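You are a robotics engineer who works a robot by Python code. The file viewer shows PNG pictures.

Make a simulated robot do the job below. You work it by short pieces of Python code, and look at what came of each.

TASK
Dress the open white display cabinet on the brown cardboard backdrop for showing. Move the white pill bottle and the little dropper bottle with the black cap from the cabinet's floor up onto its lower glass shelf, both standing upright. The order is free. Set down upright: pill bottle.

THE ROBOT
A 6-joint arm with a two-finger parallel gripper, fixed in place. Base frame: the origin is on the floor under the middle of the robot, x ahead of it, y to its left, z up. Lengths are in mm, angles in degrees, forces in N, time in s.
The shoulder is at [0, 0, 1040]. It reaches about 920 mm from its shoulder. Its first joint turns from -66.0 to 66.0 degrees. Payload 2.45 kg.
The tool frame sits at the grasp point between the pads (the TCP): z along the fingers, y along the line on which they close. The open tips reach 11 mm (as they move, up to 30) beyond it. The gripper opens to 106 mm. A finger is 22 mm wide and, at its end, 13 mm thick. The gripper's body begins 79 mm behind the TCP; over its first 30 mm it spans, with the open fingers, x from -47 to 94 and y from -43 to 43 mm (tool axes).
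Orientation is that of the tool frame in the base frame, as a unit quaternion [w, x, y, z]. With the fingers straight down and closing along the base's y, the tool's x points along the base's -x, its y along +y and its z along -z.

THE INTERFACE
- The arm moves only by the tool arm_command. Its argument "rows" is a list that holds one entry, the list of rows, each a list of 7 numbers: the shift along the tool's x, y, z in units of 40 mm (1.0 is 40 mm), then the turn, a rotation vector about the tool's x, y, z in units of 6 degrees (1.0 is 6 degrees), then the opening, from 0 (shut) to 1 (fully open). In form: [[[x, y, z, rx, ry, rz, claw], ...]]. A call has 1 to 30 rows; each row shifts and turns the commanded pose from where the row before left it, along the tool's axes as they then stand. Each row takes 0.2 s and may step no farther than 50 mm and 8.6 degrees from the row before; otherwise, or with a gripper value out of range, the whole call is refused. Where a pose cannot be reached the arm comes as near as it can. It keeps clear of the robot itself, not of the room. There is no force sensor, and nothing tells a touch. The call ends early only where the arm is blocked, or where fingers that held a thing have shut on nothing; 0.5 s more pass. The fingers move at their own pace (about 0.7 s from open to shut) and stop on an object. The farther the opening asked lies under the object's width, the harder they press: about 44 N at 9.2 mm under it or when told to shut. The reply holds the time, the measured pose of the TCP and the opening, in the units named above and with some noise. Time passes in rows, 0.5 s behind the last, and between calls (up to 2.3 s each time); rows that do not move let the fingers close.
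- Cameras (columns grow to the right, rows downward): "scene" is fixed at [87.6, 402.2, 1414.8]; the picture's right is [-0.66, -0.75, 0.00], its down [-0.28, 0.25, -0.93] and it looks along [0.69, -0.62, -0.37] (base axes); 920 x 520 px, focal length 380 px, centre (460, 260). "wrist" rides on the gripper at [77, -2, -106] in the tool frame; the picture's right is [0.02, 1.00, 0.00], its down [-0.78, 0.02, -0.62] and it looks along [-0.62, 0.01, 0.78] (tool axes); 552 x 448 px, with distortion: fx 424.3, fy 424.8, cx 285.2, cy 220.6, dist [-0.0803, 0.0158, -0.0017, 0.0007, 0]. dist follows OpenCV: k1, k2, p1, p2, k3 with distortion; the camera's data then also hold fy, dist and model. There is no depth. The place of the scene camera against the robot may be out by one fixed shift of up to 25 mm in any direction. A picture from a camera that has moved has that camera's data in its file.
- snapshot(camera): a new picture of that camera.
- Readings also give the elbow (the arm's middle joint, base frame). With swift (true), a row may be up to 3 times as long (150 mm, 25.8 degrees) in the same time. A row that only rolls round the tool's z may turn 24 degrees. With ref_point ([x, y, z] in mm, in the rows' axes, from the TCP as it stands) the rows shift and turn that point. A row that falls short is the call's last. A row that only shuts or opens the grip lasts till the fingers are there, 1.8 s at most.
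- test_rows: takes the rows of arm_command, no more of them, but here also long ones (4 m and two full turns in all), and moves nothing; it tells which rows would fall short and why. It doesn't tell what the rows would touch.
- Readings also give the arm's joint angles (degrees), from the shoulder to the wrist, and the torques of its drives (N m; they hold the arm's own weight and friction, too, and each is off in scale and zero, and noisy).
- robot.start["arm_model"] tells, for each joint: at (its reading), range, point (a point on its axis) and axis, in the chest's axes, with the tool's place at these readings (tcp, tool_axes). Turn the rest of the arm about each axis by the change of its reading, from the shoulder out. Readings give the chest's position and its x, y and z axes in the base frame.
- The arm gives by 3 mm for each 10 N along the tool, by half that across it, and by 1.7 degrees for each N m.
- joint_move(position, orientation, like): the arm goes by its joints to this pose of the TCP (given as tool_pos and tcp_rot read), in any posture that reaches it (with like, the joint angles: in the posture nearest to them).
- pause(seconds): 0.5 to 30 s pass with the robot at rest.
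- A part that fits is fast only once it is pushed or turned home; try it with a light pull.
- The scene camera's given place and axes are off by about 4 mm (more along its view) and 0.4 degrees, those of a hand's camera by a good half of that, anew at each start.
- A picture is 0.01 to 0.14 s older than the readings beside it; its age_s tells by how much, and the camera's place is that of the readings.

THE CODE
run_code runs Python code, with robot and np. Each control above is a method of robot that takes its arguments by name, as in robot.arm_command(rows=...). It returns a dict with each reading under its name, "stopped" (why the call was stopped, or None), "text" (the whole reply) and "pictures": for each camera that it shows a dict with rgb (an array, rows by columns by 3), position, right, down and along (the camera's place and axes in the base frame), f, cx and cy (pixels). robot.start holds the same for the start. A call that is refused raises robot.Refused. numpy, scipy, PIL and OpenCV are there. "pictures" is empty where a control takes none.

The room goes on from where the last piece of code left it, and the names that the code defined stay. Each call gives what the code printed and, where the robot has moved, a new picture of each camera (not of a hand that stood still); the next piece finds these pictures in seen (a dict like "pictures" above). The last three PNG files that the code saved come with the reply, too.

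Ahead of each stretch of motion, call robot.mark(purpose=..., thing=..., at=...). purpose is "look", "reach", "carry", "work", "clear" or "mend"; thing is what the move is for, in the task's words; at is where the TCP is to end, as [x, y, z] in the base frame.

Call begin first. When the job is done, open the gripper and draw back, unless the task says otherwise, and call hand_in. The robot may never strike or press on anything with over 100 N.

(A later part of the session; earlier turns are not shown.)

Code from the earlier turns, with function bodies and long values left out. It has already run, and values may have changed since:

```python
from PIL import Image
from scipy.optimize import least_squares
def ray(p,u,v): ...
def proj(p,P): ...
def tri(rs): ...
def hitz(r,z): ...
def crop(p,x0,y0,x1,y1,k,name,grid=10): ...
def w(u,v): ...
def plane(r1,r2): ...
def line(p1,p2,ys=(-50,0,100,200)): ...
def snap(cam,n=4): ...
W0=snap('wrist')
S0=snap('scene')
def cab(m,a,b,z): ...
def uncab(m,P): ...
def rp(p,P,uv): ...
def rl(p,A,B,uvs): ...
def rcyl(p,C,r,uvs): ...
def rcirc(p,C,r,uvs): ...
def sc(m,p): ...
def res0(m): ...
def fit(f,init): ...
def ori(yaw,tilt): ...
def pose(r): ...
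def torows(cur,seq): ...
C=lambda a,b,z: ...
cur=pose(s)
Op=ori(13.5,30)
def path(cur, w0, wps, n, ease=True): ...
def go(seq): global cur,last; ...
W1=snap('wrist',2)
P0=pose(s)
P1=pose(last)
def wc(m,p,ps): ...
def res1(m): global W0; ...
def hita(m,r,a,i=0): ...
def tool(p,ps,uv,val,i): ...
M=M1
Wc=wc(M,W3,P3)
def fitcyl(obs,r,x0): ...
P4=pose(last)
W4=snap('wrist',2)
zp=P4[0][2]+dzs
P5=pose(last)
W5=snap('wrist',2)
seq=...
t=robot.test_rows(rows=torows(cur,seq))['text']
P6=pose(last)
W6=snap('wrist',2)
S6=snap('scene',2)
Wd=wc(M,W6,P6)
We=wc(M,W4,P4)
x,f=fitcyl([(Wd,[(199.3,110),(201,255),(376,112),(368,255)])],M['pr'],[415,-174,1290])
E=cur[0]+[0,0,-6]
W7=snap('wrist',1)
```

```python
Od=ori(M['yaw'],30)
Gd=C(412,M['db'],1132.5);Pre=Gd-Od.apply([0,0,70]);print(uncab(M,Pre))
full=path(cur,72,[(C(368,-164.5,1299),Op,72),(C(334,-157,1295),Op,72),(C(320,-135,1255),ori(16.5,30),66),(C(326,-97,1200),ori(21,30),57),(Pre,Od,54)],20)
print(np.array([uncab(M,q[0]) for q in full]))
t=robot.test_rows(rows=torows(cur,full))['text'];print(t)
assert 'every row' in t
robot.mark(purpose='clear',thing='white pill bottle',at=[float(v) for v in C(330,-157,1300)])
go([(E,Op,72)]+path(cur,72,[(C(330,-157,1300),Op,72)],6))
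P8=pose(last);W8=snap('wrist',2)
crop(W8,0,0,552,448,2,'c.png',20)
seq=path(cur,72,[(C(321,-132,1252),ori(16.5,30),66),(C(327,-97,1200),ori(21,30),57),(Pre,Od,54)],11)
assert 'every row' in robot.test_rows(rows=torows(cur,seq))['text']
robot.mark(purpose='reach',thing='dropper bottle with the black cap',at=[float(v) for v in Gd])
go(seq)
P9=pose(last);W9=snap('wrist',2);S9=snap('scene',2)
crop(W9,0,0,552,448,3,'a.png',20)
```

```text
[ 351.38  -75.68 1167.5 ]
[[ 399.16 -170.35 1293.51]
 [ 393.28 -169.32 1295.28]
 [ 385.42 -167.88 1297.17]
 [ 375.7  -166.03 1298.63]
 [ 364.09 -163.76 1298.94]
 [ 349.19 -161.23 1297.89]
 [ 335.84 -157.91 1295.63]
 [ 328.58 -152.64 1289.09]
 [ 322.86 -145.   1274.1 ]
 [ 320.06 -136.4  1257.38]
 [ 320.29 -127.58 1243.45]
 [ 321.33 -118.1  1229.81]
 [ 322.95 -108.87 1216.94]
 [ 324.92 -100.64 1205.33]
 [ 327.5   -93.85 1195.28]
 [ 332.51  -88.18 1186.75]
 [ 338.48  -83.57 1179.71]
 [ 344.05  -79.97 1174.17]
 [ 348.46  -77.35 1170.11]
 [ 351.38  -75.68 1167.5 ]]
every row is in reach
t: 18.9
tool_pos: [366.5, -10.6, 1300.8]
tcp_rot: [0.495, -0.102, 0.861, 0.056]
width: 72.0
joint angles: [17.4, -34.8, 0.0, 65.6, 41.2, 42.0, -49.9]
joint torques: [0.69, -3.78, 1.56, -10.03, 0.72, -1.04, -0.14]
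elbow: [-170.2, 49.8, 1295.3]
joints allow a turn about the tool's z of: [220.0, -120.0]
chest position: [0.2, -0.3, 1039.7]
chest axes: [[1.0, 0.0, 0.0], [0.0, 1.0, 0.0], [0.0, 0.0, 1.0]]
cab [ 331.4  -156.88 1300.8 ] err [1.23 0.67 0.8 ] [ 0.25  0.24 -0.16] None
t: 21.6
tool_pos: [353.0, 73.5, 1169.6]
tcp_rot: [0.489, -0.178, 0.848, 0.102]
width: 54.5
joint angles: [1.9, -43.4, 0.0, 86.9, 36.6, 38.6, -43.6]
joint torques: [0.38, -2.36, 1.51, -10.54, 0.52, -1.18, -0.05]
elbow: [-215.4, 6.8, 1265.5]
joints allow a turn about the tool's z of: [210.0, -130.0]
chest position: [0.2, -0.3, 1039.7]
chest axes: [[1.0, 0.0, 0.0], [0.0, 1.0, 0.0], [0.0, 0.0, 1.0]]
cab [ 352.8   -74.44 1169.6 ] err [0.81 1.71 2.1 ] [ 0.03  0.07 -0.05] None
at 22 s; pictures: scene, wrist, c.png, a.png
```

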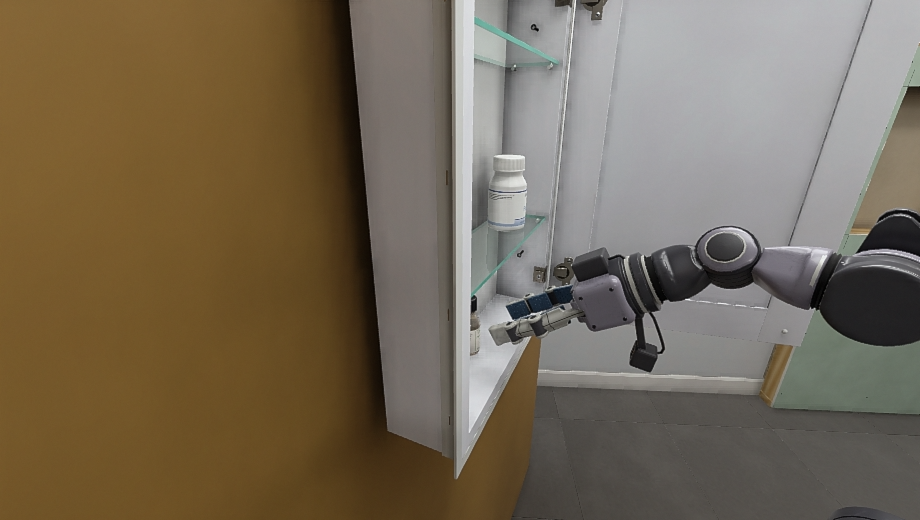

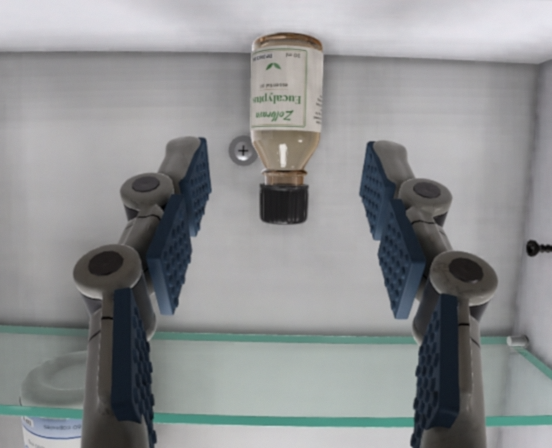

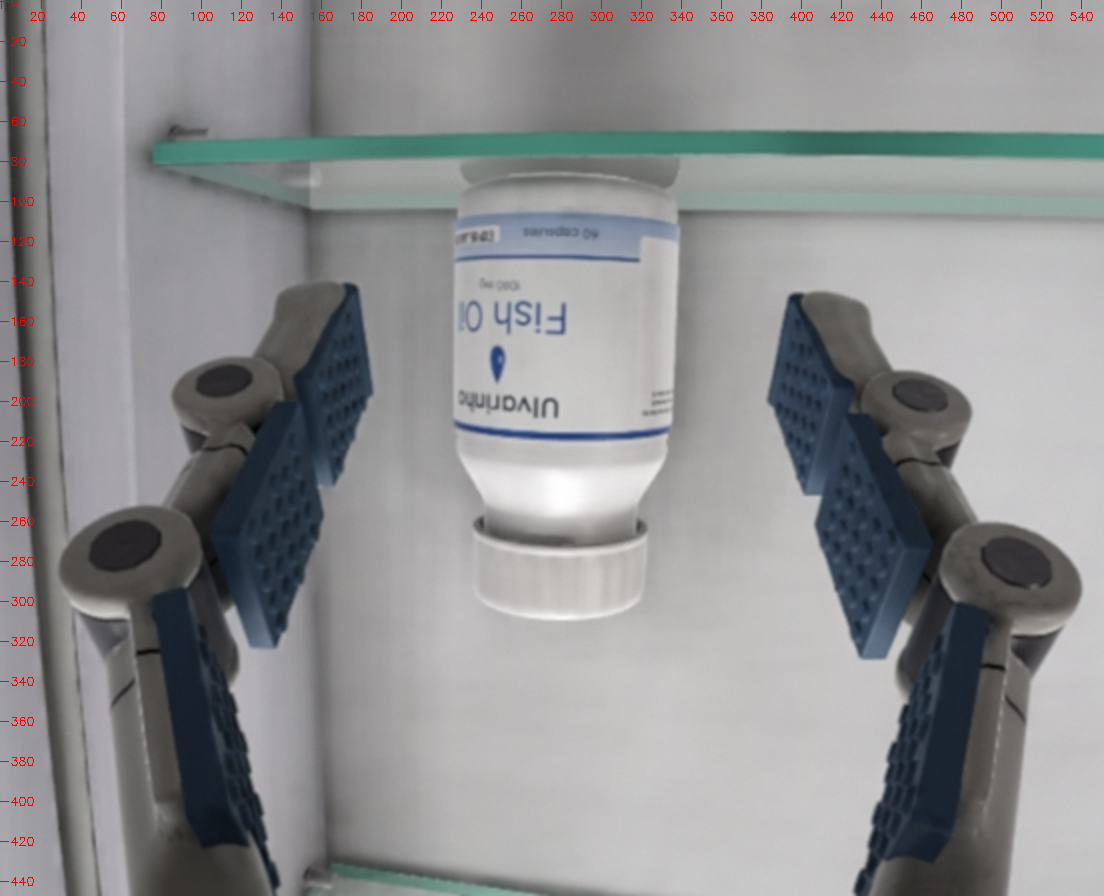

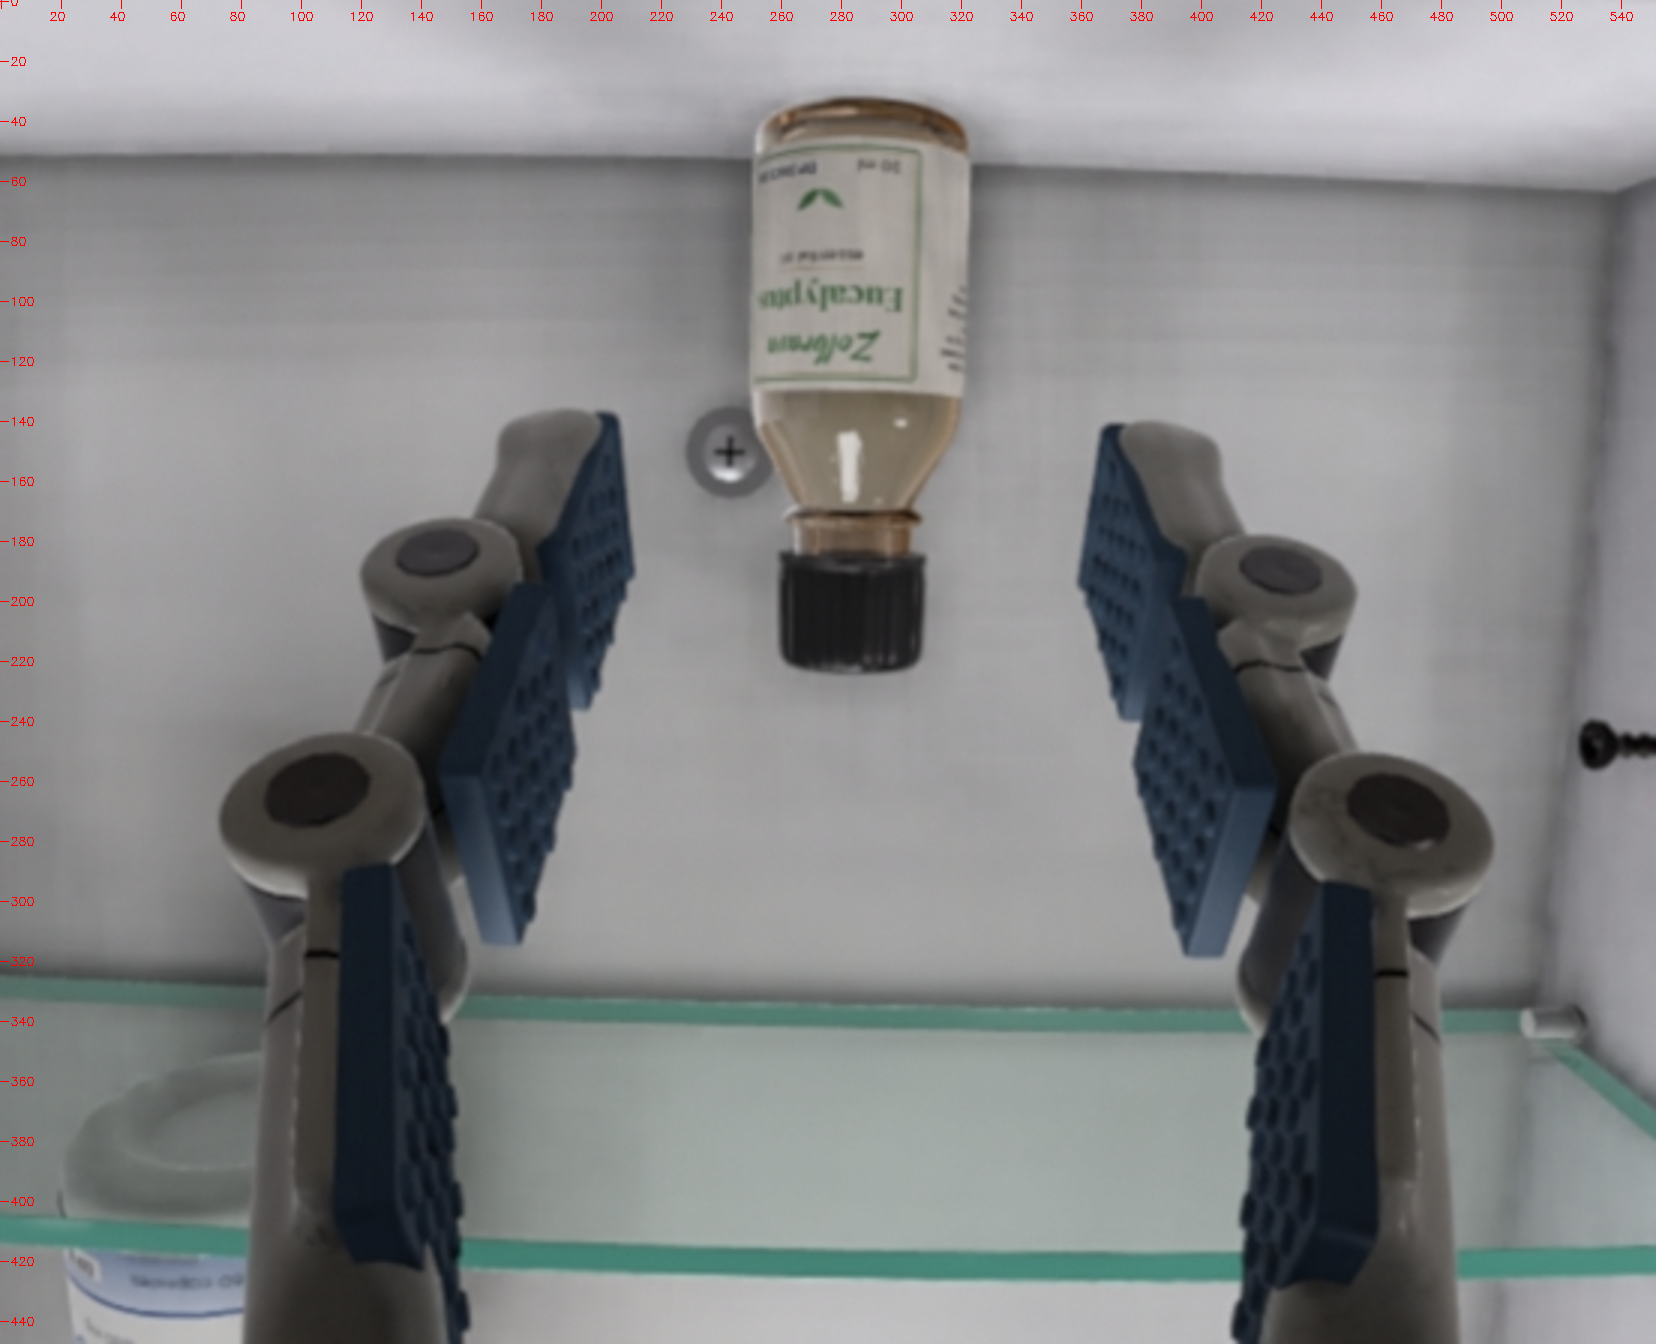

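```python
Wf=wc(M,W9,P9);Wa=wc(M,W1,P1);Wz=wc(M,W0,P0);Wg=wc(M,W5,P5)
obs=[(Wf,[(251,55),(249.5,125),(323,55),(320.7,125)]),(Wc,[(491,40),(486.3,105)]),(Wa,[(508.7,65),(504,130)]),(Wz,[(342.3,228),(347,259),(391,222),(399,250)])]
o=least_squares(lambda x:sum([rcyl(p,C(x[0],x[1],1125),x[2],uv) for p,uv in obs],[]),[423,-75,16]);print(o.x,o.fun);D=o.x
P,e=tri([ray(Wf,283.3,203),ray(Wc,517.7,181.5)]);print('cap',uncab(M,P),e)
P,e=tri([ray(Wf,242.7,150.3),ray(Wc,464.7,132.7),ray(Wa,480.5,152.5),ray(We,531,229.3),ray(Wg,517.7,185.7),ray(Wz,352.5,301.3)]);print('screw',uncab(M,P),e)
print('floor',hita(M,ray(Wf,200,51.5),M['ab']),'shoulder',hita(M,ray(Wf,251,137),D[0]),'top',hita(M,ray(Wf,283,224),D[0]-11))
print(P9[1].inv().apply(C(D[0],D[1],1126)-P9[0]))
for uv in[(203,137),(190,136),(168,142),(370,141),(385,140)]: print(tool(Wf,P9,uv,10.7,0))
print(cur[0],P9[0])
```

```text
[425.62 -74.75  16.61] [-2.16 -1.86  1.12  1.15  0.84  1.11 -0.01 -0.27  1.69  2.01 -1.34 -1.88]
cap [ 425.82  -74.26 1174.04] [1.5359588222896399, 1.535958822289298]
screw [ 444.66  -96.89 1149.67] [2.18629150927935, 1.547687068569561, 0.5189909450446442, 0.4532445355534128, 1.013447349962593, 0.6630163954743218]
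floor [ 446.33 -117.54 1102.18] shoulder [ 425.62  -89.72 1145.14] top [ 414.62  -74.   1183.9 ]
[ 1.24 -0.26 84.87]
[ 10.7  -27.34  24.2 ]
[ 10.7  -31.78  24.74]
[ 10.7  -38.18  20.28]
[10.7  28.3  24.29]
[10.7  33.57 25.33]
[ 352.19   71.79 1167.5 ] [ 353.    73.5 1169.6]
at 22 s; pictures: none, as the robot has not moved
```

```python
Gd=C(413.3,M['db'],1132)
robot.mark(purpose='reach',thing='dropper bottle with the black cap',at=[float(v) for v in Gd])
go(path(cur,54,[(Gd,Od,47)],7)+[(Gd,Od,47),(Gd,Od,21)])
P10=pose(last);W10=snap('wrist',2);S10=snap('scene',2)
crop(W10,0,0,552,448,3,'a.png',20)
```

```text
t: 23.9
tool_pos: [409.9, 97.0, 1132.9]
tcp_rot: [0.49, -0.178, 0.847, 0.102]
width: 31.3
joint angles: [-4.6, -28.6, 0.0, 103.7, 29.4, 35.1, -34.6]
joint torques: [0.17, -4.88, 1.4, -10.49, 0.44, -1.36, -0.1]
elbow: [-150.0, -10.5, 1312.2]
joints allow a turn about the tool's z of: [200.0, -130.0]
chest position: [0.2, -0.3, 1039.7]
chest axes: [[1.0, 0.0, 0.0], [0.0, 1.0, 0.0], [0.0, 0.0, 1.0]]
cab [ 414.35  -75.77 1132.9 ] err [1.   0.35 0.9 ] [ 0.04 -0.08 -0.08] None
at 24 s; pictures: scene, wrist, a.png
```

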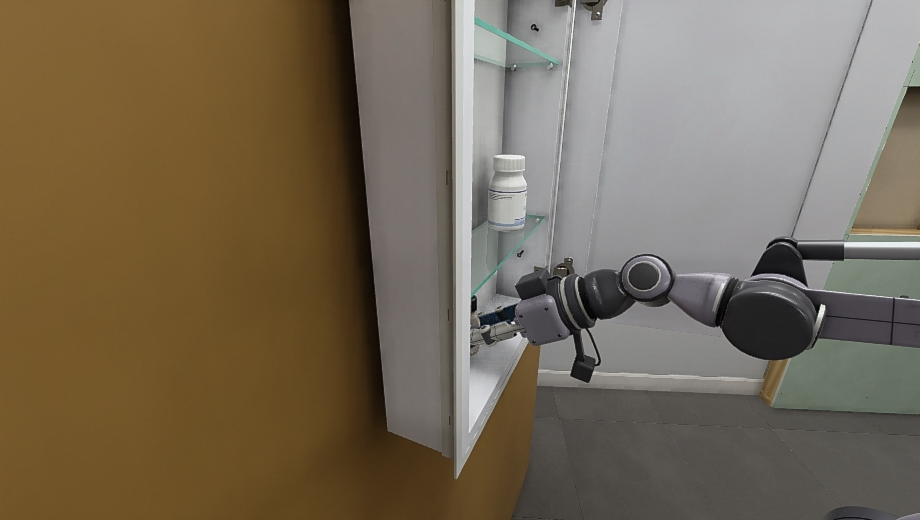

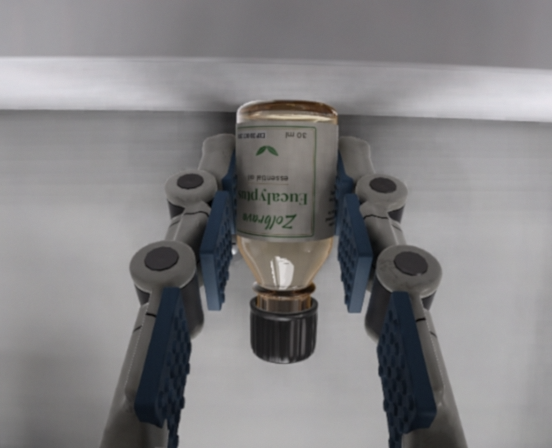

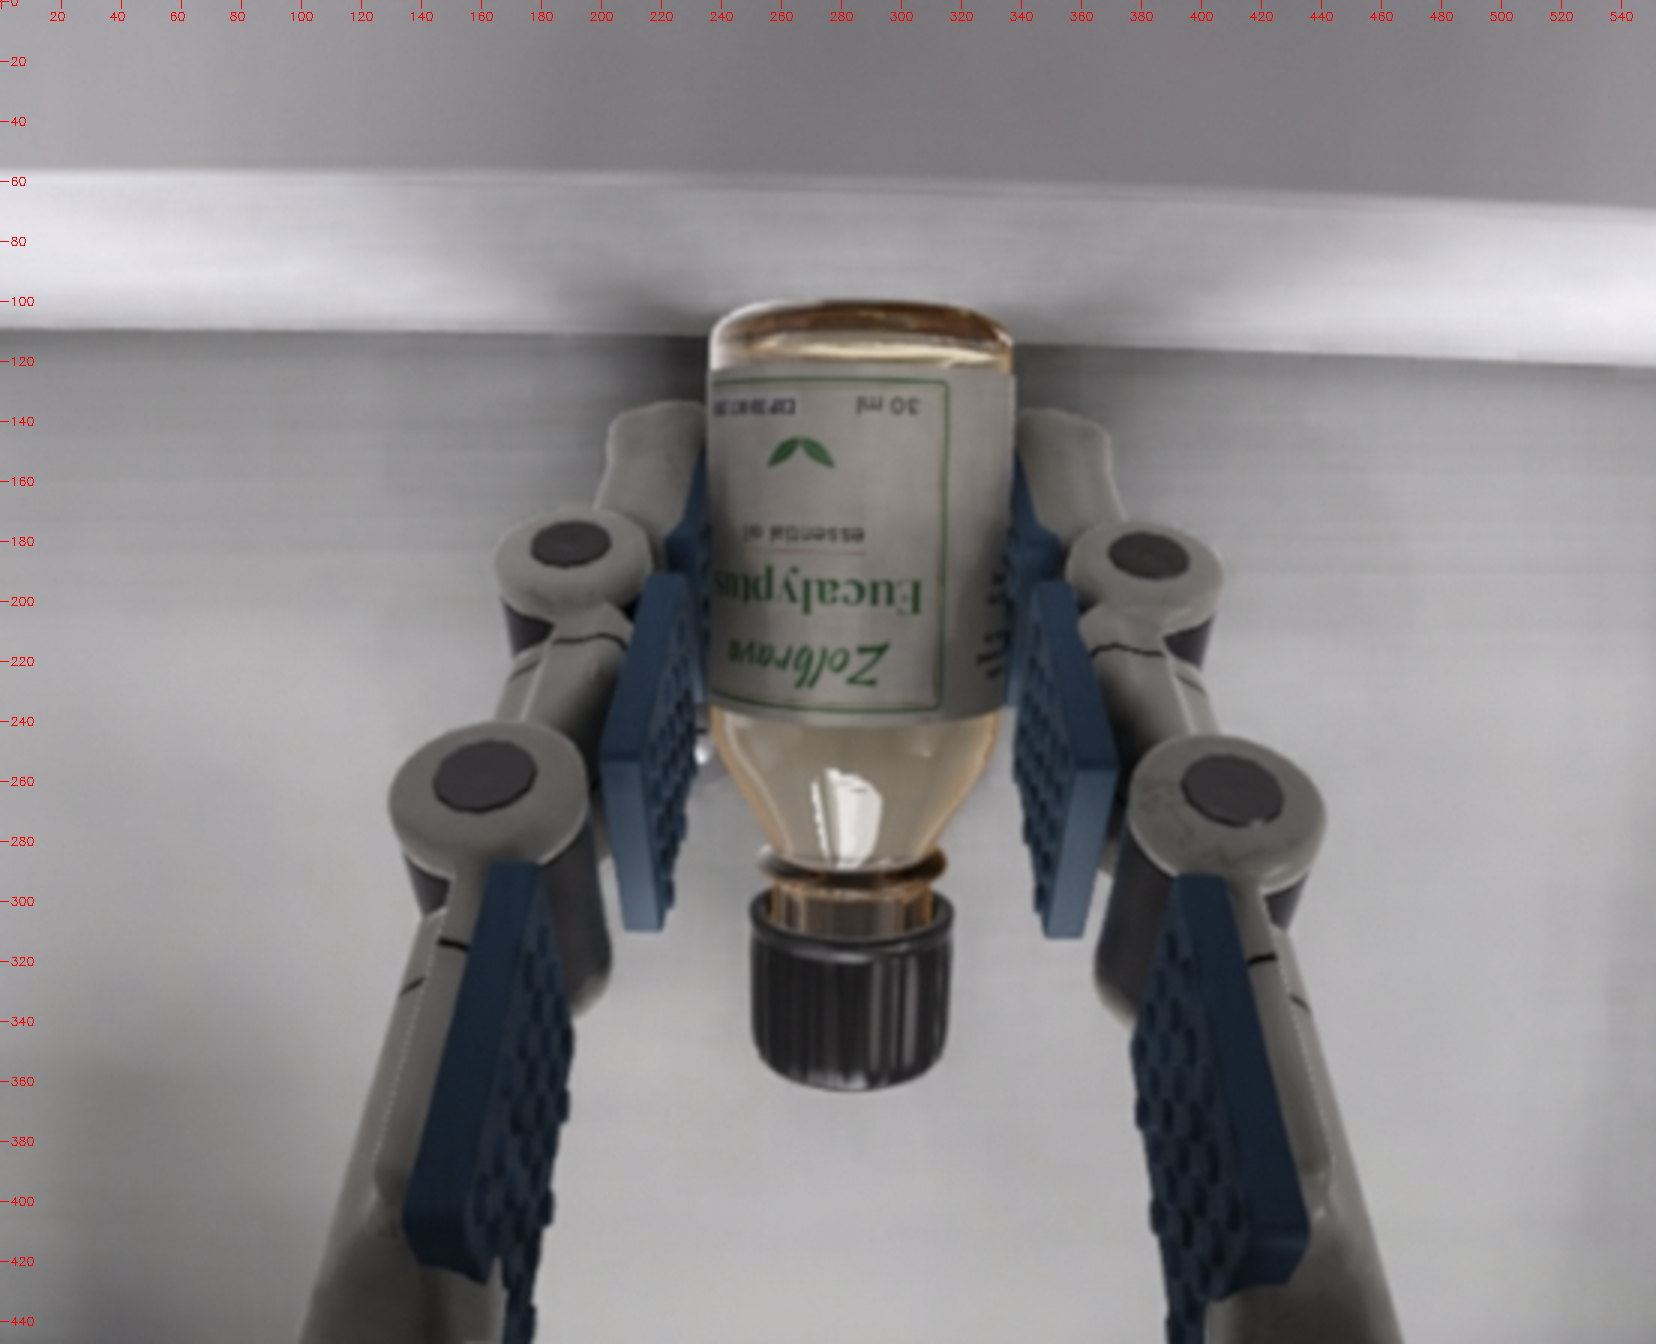

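```python
zd=Gd[2]+155.5
robot.mark(purpose='carry',thing='dropper bottle with the black cap',at=[float(v) for v in C(398,-62,zd)])
go(path(cur,21,[(C(406,-75.7,1139),Od,21),(C(385,-76,1143),Od,21)],5))
P11=pose(last);W11=snap('wrist',2)
Image.fromarray(np.stack([W10['rgb'][...,1],W11['rgb'][...,1],W11['rgb'][...,1]],-1)).resize((1104,896)).save('a.png')
```

```text
t: 25.2
tool_pos: [384.1, 86.3, 1143.8]
tcp_rot: [0.49, -0.178, 0.848, 0.101]
width: 31.3
joint angles: [-2.1, -35.6, 0.0, 97.4, 32.3, 36.4, -38.3]
joint torques: [0.45, -3.24, 1.69, -10.78, 0.5, -1.41, -0.04]
elbow: [-181.4, -9.3, 1293.1]
joints allow a turn about the tool's z of: [210.0, -130.0]
chest position: [0.2, -0.3, 1039.7]
chest axes: [[1.0, 0.0, 0.0], [0.0, 1.0, 0.0], [0.0, 0.0, 1.0]]
cab [ 386.43  -75.2  1143.8 ] err [0.99 1.3  0.8 ] [ 0.15 -0.   -0.12] None
at 25 s; pictures: scene, wrist, a.png
```

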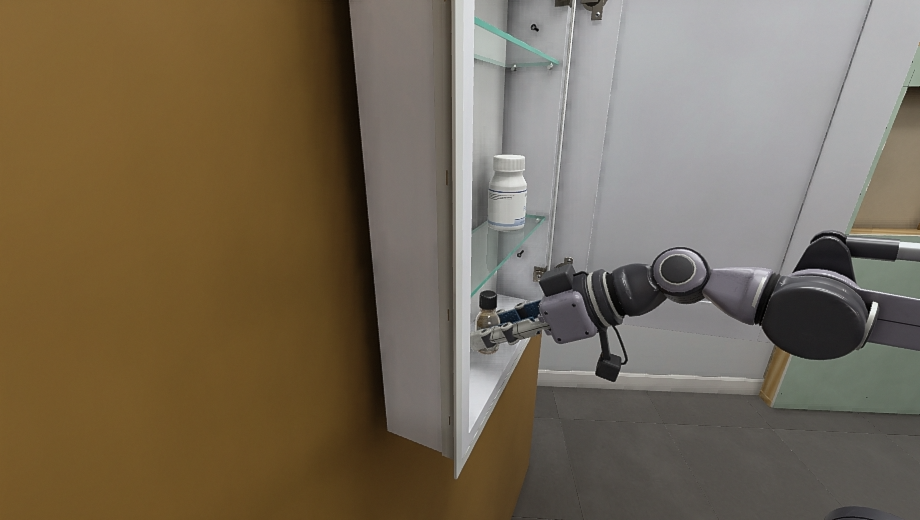

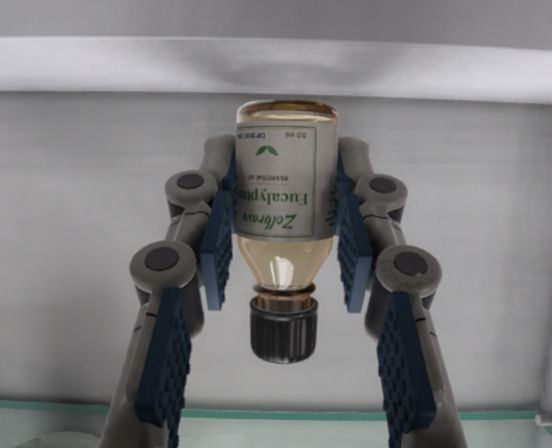

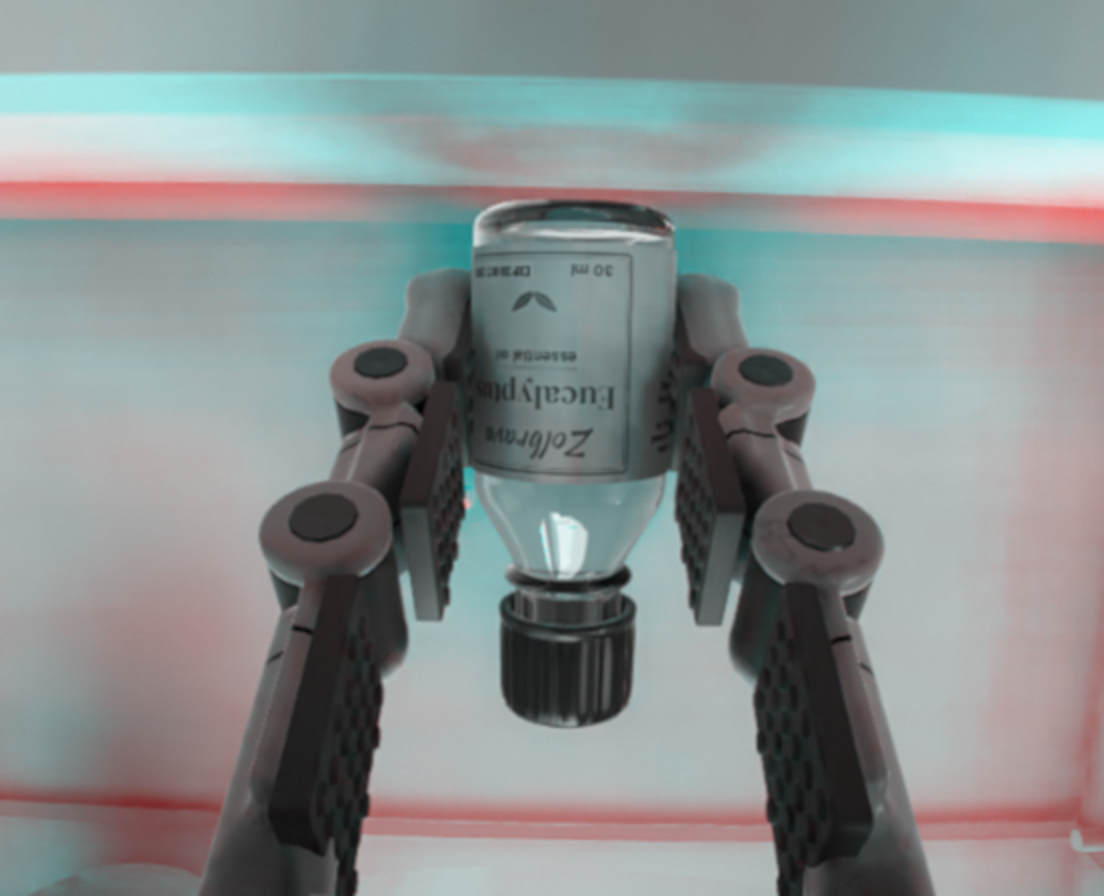

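```python
seq=path(cur,21,[(C(348,-77,1158),Od,21),(C(324,-78,1202),Od,21),(C(323,-77,1272),Od,21),(C(346,-75,1304),Od,21),(C(381,-73,1302),Od,21),(C(398,-72,zd+6),Od,21)],22)
t=robot.test_rows(rows=torows(cur,seq))['text'];print(t)
assert 'every row' in t
robot.mark(purpose='carry',thing='dropper bottle with the black cap',at=[float(v) for v in C(398,-72,zd)])
go(seq)
P12=pose(last);W12=snap('wrist',2);S12=snap('scene',2)
crop(W12,0,0,552,448,3,'a.png',20)
```

```text
every row is in reach
t: 29.9
tool_pos: [394.3, 94.6, 1292.4]
tcp_rot: [0.49, -0.178, 0.847, 0.102]
width: 31.3
joint angles: [-4.2, -30.0, 0.0, 70.4, 30.0, 35.3, -35.3]
joint torques: [0.61, -4.18, 1.37, -10.49, 0.46, -1.42, -0.1]
elbow: [-153.5, -10.9, 1310.7]
joints allow a turn about the tool's z of: [200.0, -130.0]
chest position: [0.2, -0.3, 1039.7]
chest axes: [[1.0, 0.0, 0.0], [0.0, 1.0, 0.0], [0.0, 0.0, 1.0]]
cab [ 399.1  -71.7 1292.4] err [ 0.89  0.72 -1.1 ] [ 0.04 -0.08 -0.08] None
at 30 s; pictures: scene, wrist, a.png
```

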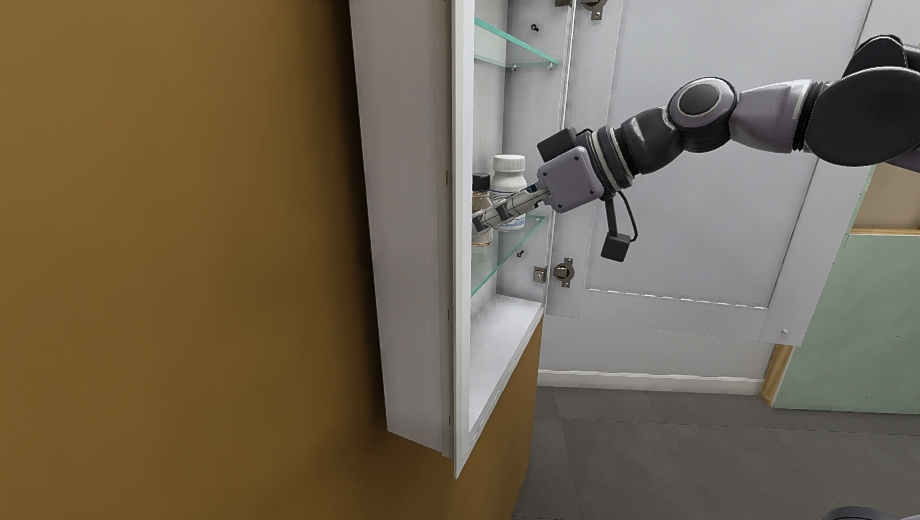

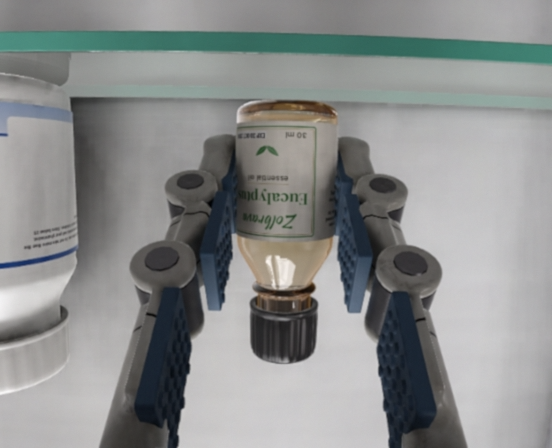

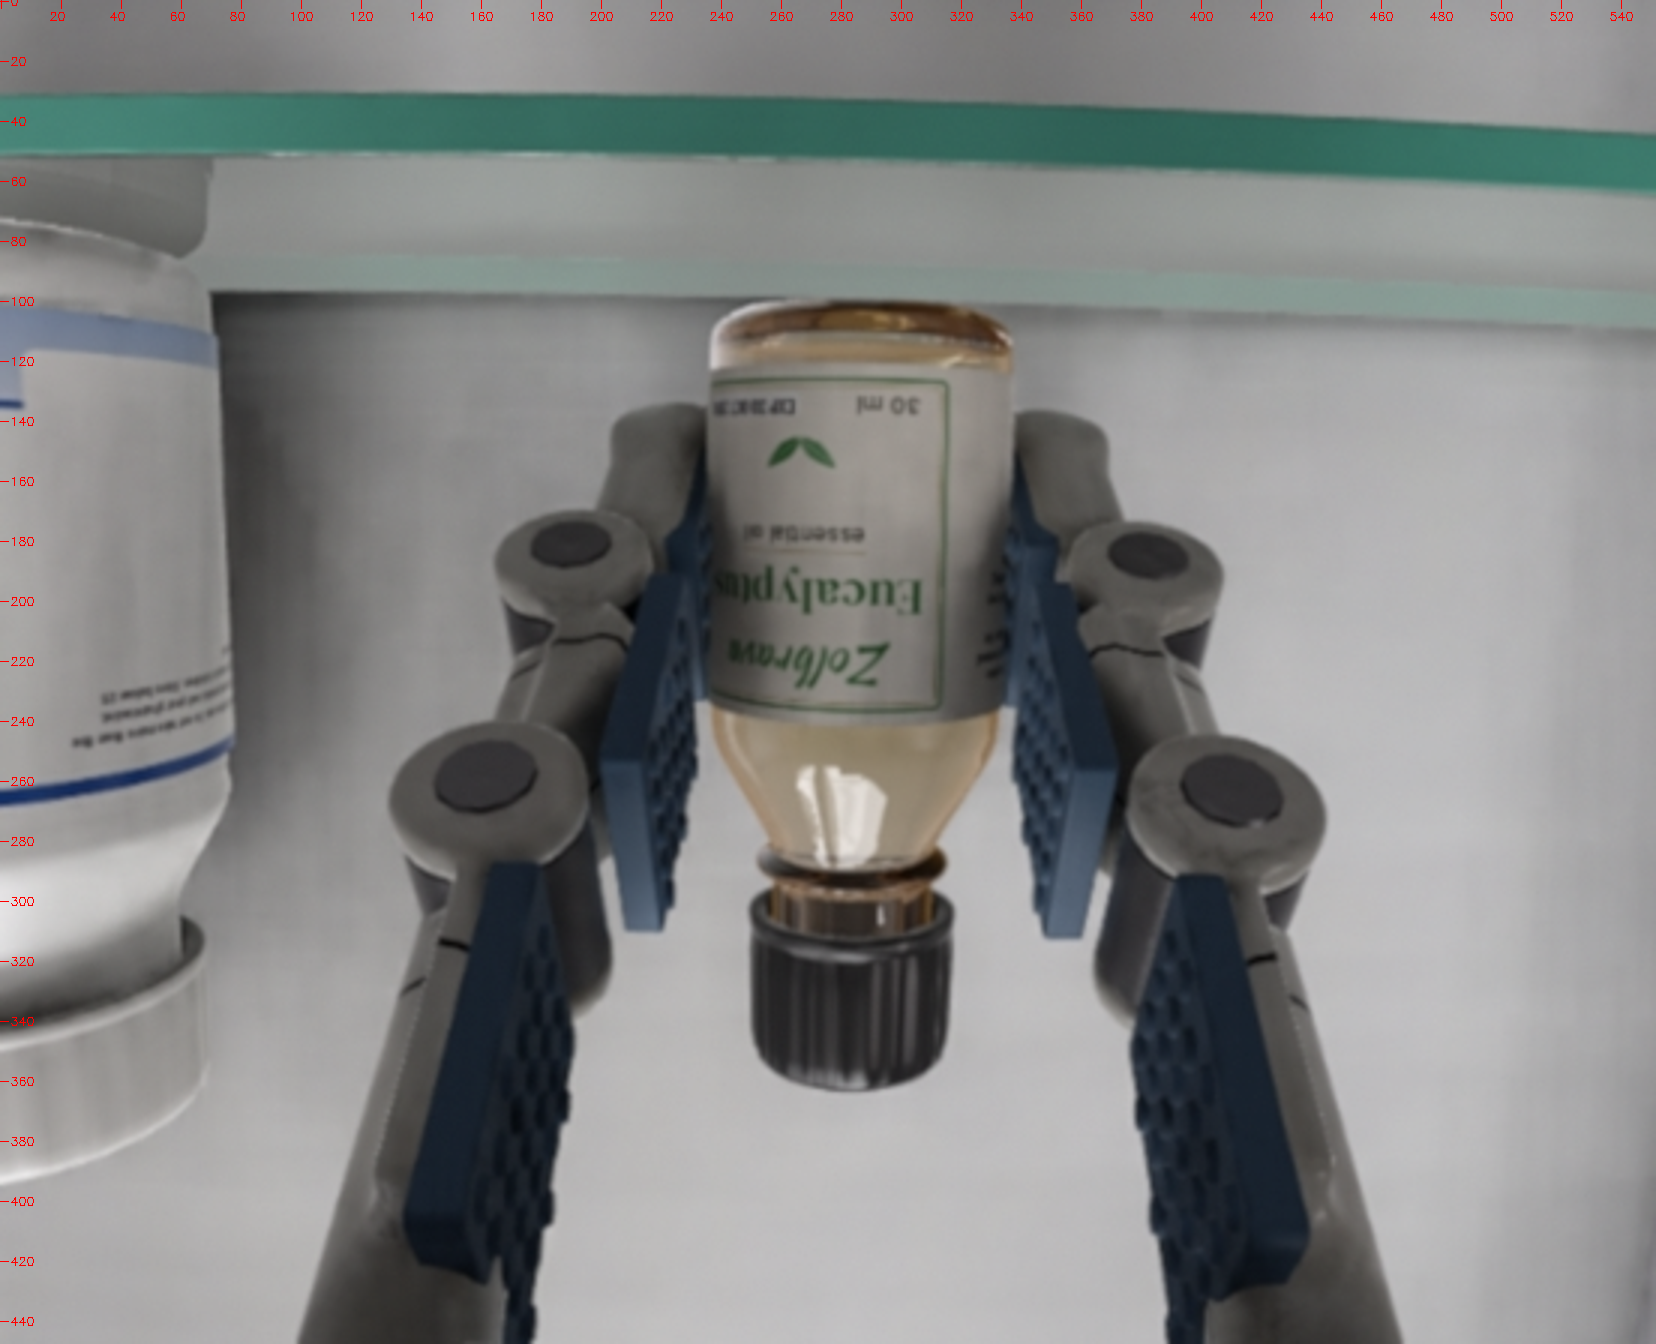

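```python
Wh=wc(M,W10,P10);Wi=wc(M,W12,P12)
f=np.array([hita(M,ray(Wh,*uv),M['af'])[2] for uv in[(200,56.7),(380,61.5)]]+[hita(M,ray(Wh,*uv),M['ab'])[2] for uv in[(180,110.5),(400,115.5)]])-Wh['position'][2]
g=np.array([hita(M,ray(Wi,*uv),M['asf'])[2] for uv in[(200,51.5),(380,55.5)]]+[hita(M,ray(Wi,*uv),M['ab']-1)[2] for uv in[(180,97.7),(400,102.5)]])-Wi['position'][2]
gap=(f-g).mean();print(f,g,gap)
assert 3<gap<8
E=cur[0]+[0,0,-gap-0.3]
robot.mark(purpose='carry',thing='dropper bottle with the black cap',at=[float(v) for v in E])
go(path(cur,21,[(E,Od,21)],3))
W13=snap('wrist',2);P13=pose(last)
crop(W13,140,30,440,180,5,'a.png',10)
```

```text
[-16.93 -16.98 -16.57 -16.86] [-23.12 -23.36 -23.37 -23.81] 6.580249153700606
t: 30.8
tool_pos: [394.8, 93.6, 1287.3]
tcp_rot: [0.49, -0.178, 0.847, 0.102]
width: 31.3
joint angles: [-4.2, -30.3, 0.0, 71.6, 29.9, 35.2, -35.3]
joint torques: [0.3, -4.86, 1.71, -10.31, 0.49, -1.25, -0.16]
elbow: [-158.4, -13.4, 1306.9]
joints allow a turn about the tool's z of: [200.0, -130.0]
chest position: [0.2, -0.3, 1039.7]
chest axes: [[1.0, 0.0, 0.0], [0.0, 1.0, 0.0], [0.0, 0.0, 1.0]]
cab [ 399.16  -72.82 1287.3 ] err [ 1.39 -0.28  0.68] [ 0.04 -0.08 -0.08] None
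at 31 s; pictures: scene, wrist, a.png
```

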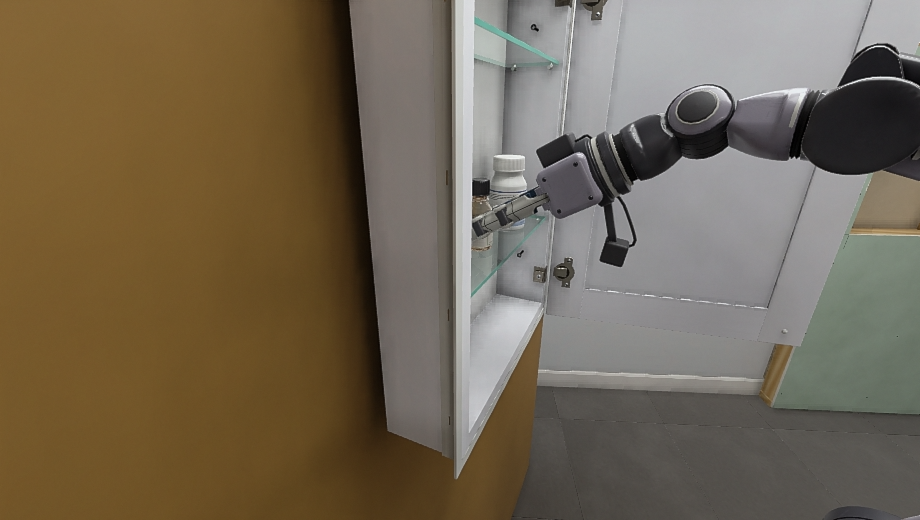

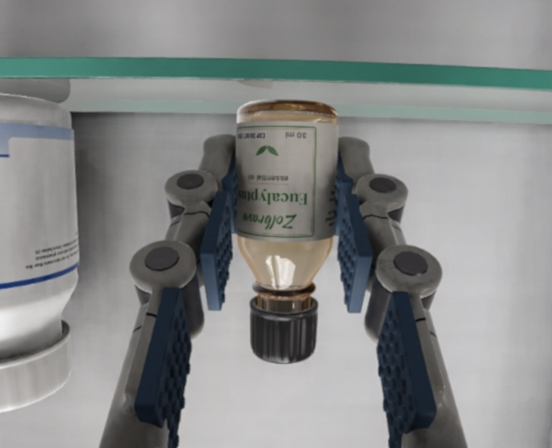

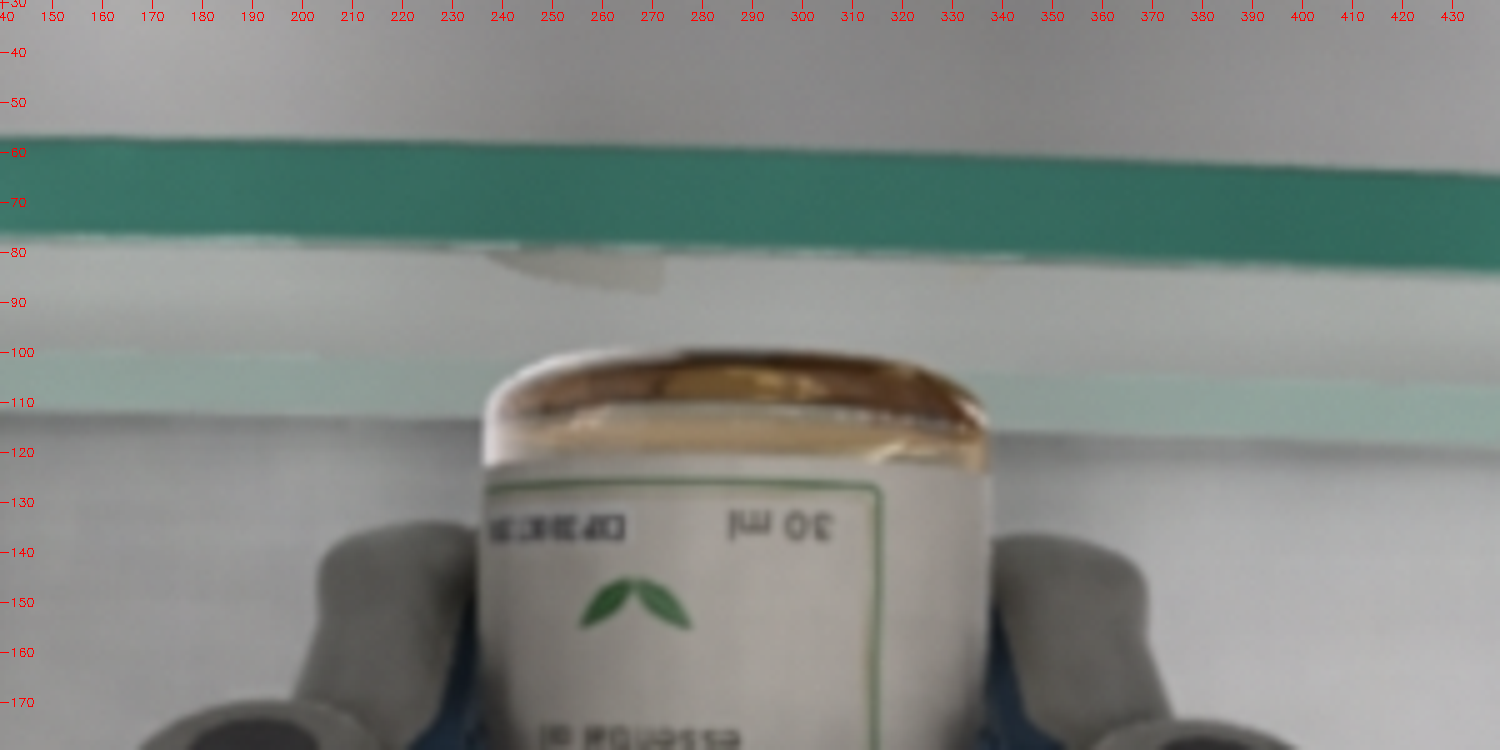

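```python
Wj=wc(M,W13,P13)
g=np.array([hita(M,ray(Wj,*uv),M['asf'])[2] for uv in[(200,77.5),(380,82.2)]]+[hita(M,ray(Wj,*uv),M['ab']-1)[2] for uv in[(180,112.7),(400,117.3)]])-Wj['position'][2]
gap=(f-g).mean();print(g,gap)
assert gap<0.8
B=C(305,-76,1318)
seq=[(E,Od,58)]+path(cur,58,[(B,Od,64)],8)
assert 'every row' in robot.test_rows(rows=torows(cur,seq))['text']
robot.mark(purpose='clear',thing='dropper bottle with the black cap',at=[float(v) for v in B])
go(seq)
W14=snap('wrist',2);S14=snap('scene',2)
crop(W14,0,0,552,448,2,'a.png',0)
crop(S14,440,130,600,340,6,'b.png',0)
Image.fromarray(np.stack([S0['rgb'][...,1],S14['rgb'][...,1],S14['rgb'][...,1]],-1)).save('c.png')
```

```text
[-17.58 -17.63 -17.41 -17.86] 0.7839107336795337
t: 33.1
tool_pos: [311.4, 55.9, 1319.2]
tcp_rot: [0.49, -0.179, 0.847, 0.103]
width: 63.4
joint angles: [10.5, -41.6, 0.0, 56.6, 44.2, 44.1, -53.6]
joint torques: [0.05, -1.36, 1.5, -9.02, 0.66, -1.05, -0.09]
elbow: [-203.9, 39.8, 1274.5]
joints allow a turn about the tool's z of: [220.0, -120.0]
chest position: [0.2, -0.3, 1039.7]
chest axes: [[1.0, 0.0, 0.0], [0.0, 1.0, 0.0], [0.0, 0.0, 1.0]]
cab [ 307.64  -73.85 1319.2 ] err [1.55 3.03 1.2 ] [-0.11 -0.09 -0.13] None
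at 33 s; pictures: scene, wrist, a.png, b.png, c.png
```

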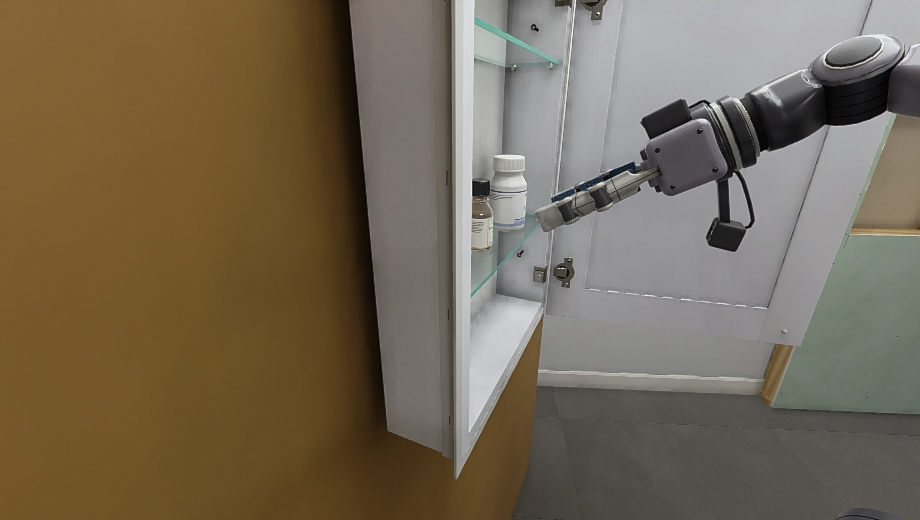

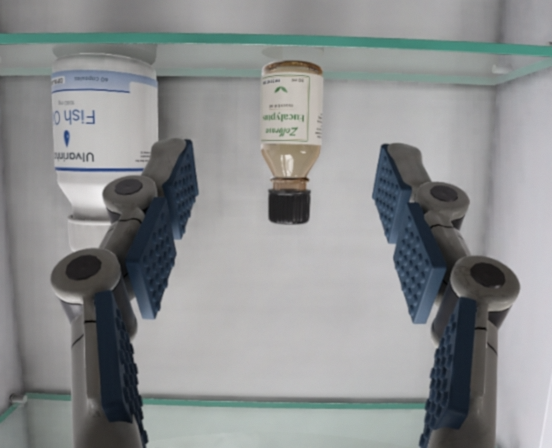

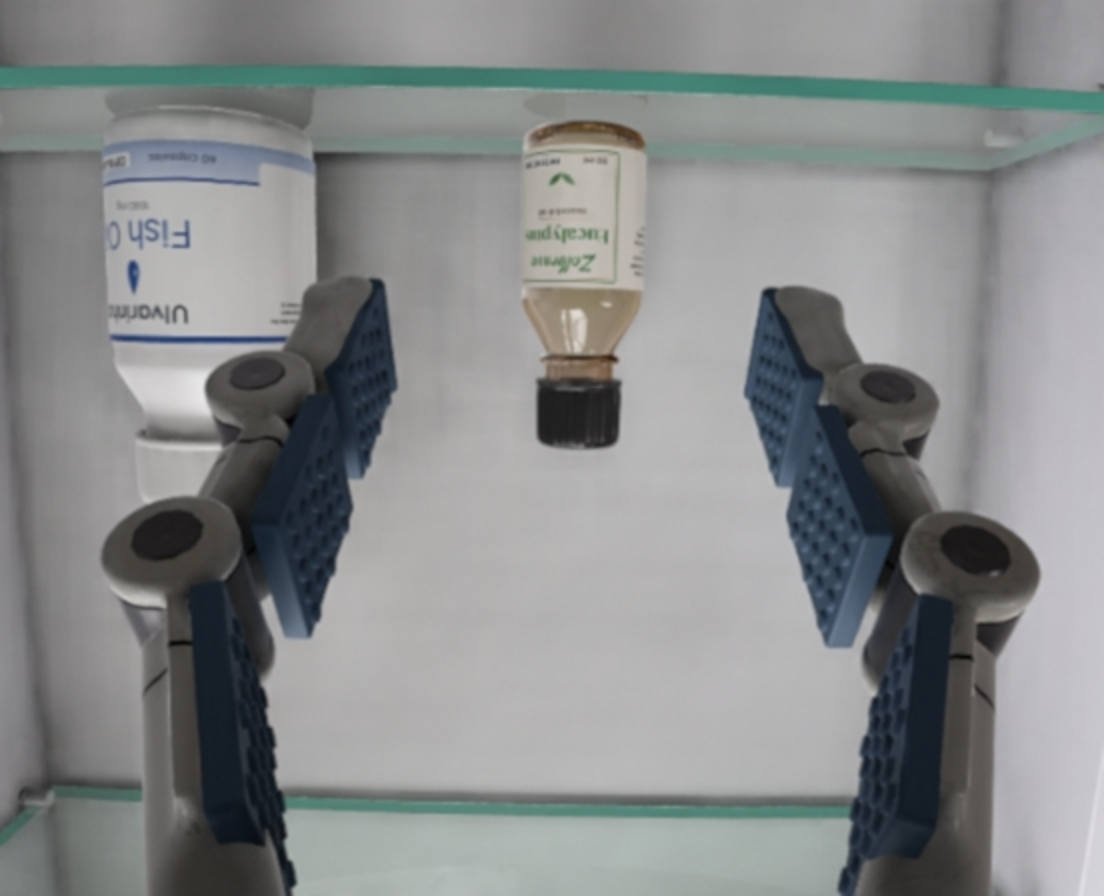

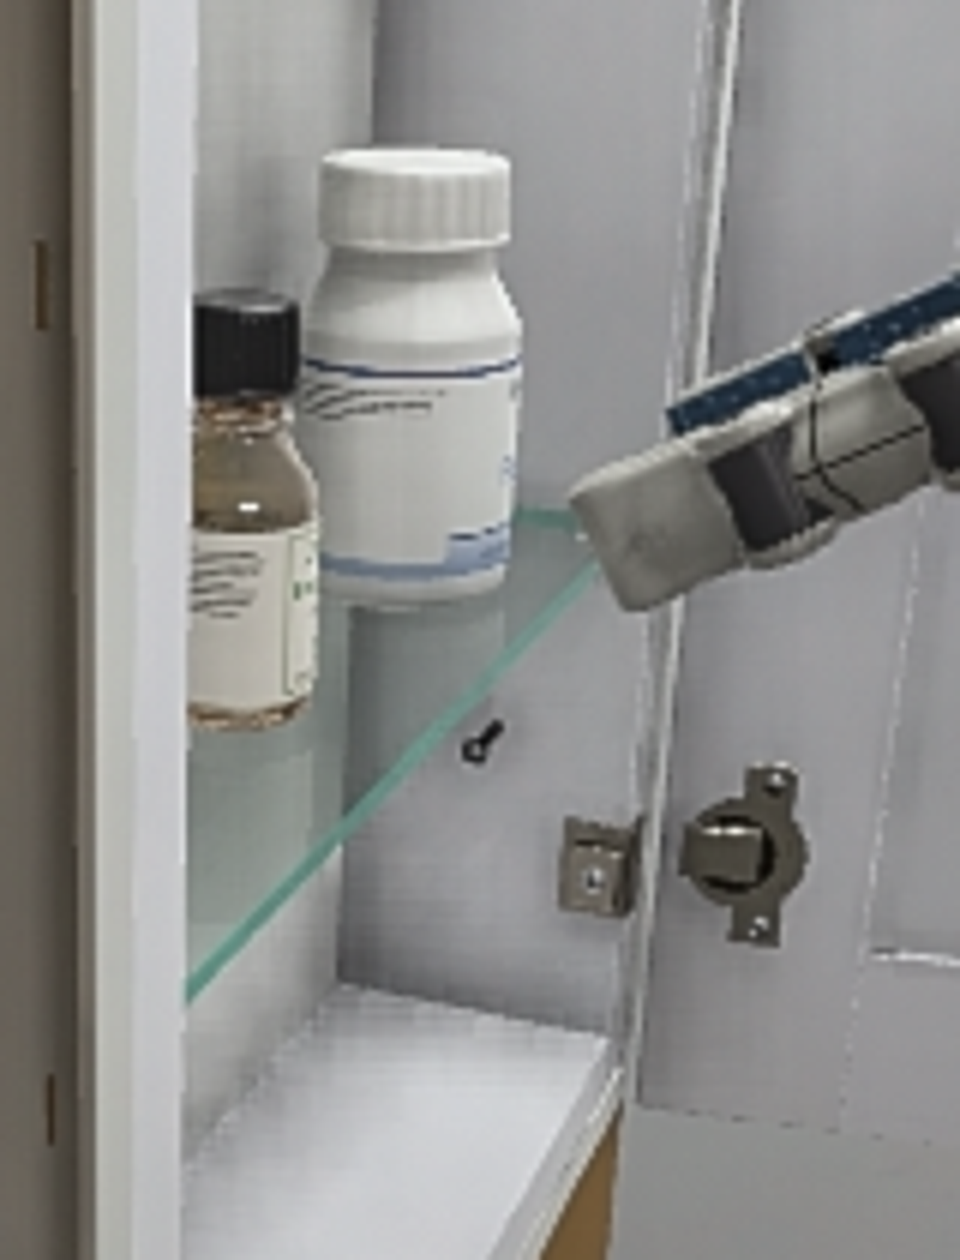

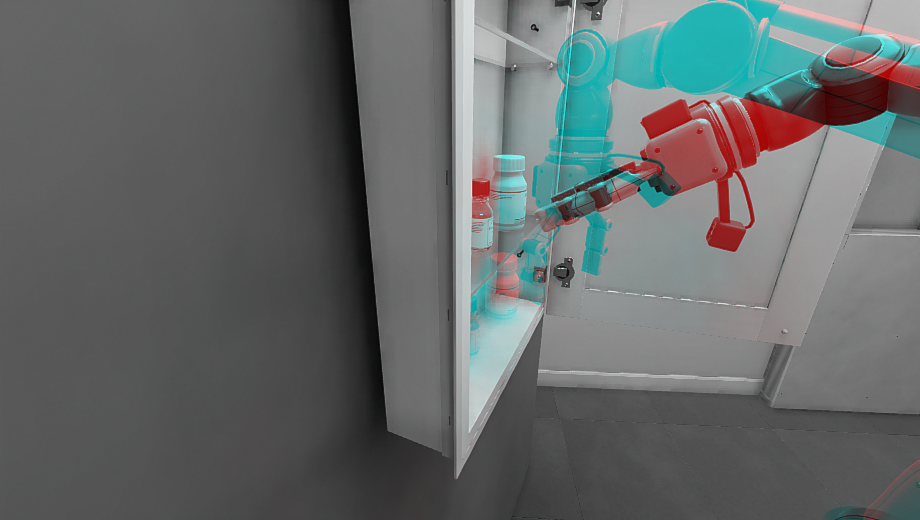

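Request:
hand_in()

```text
Handed in.
```

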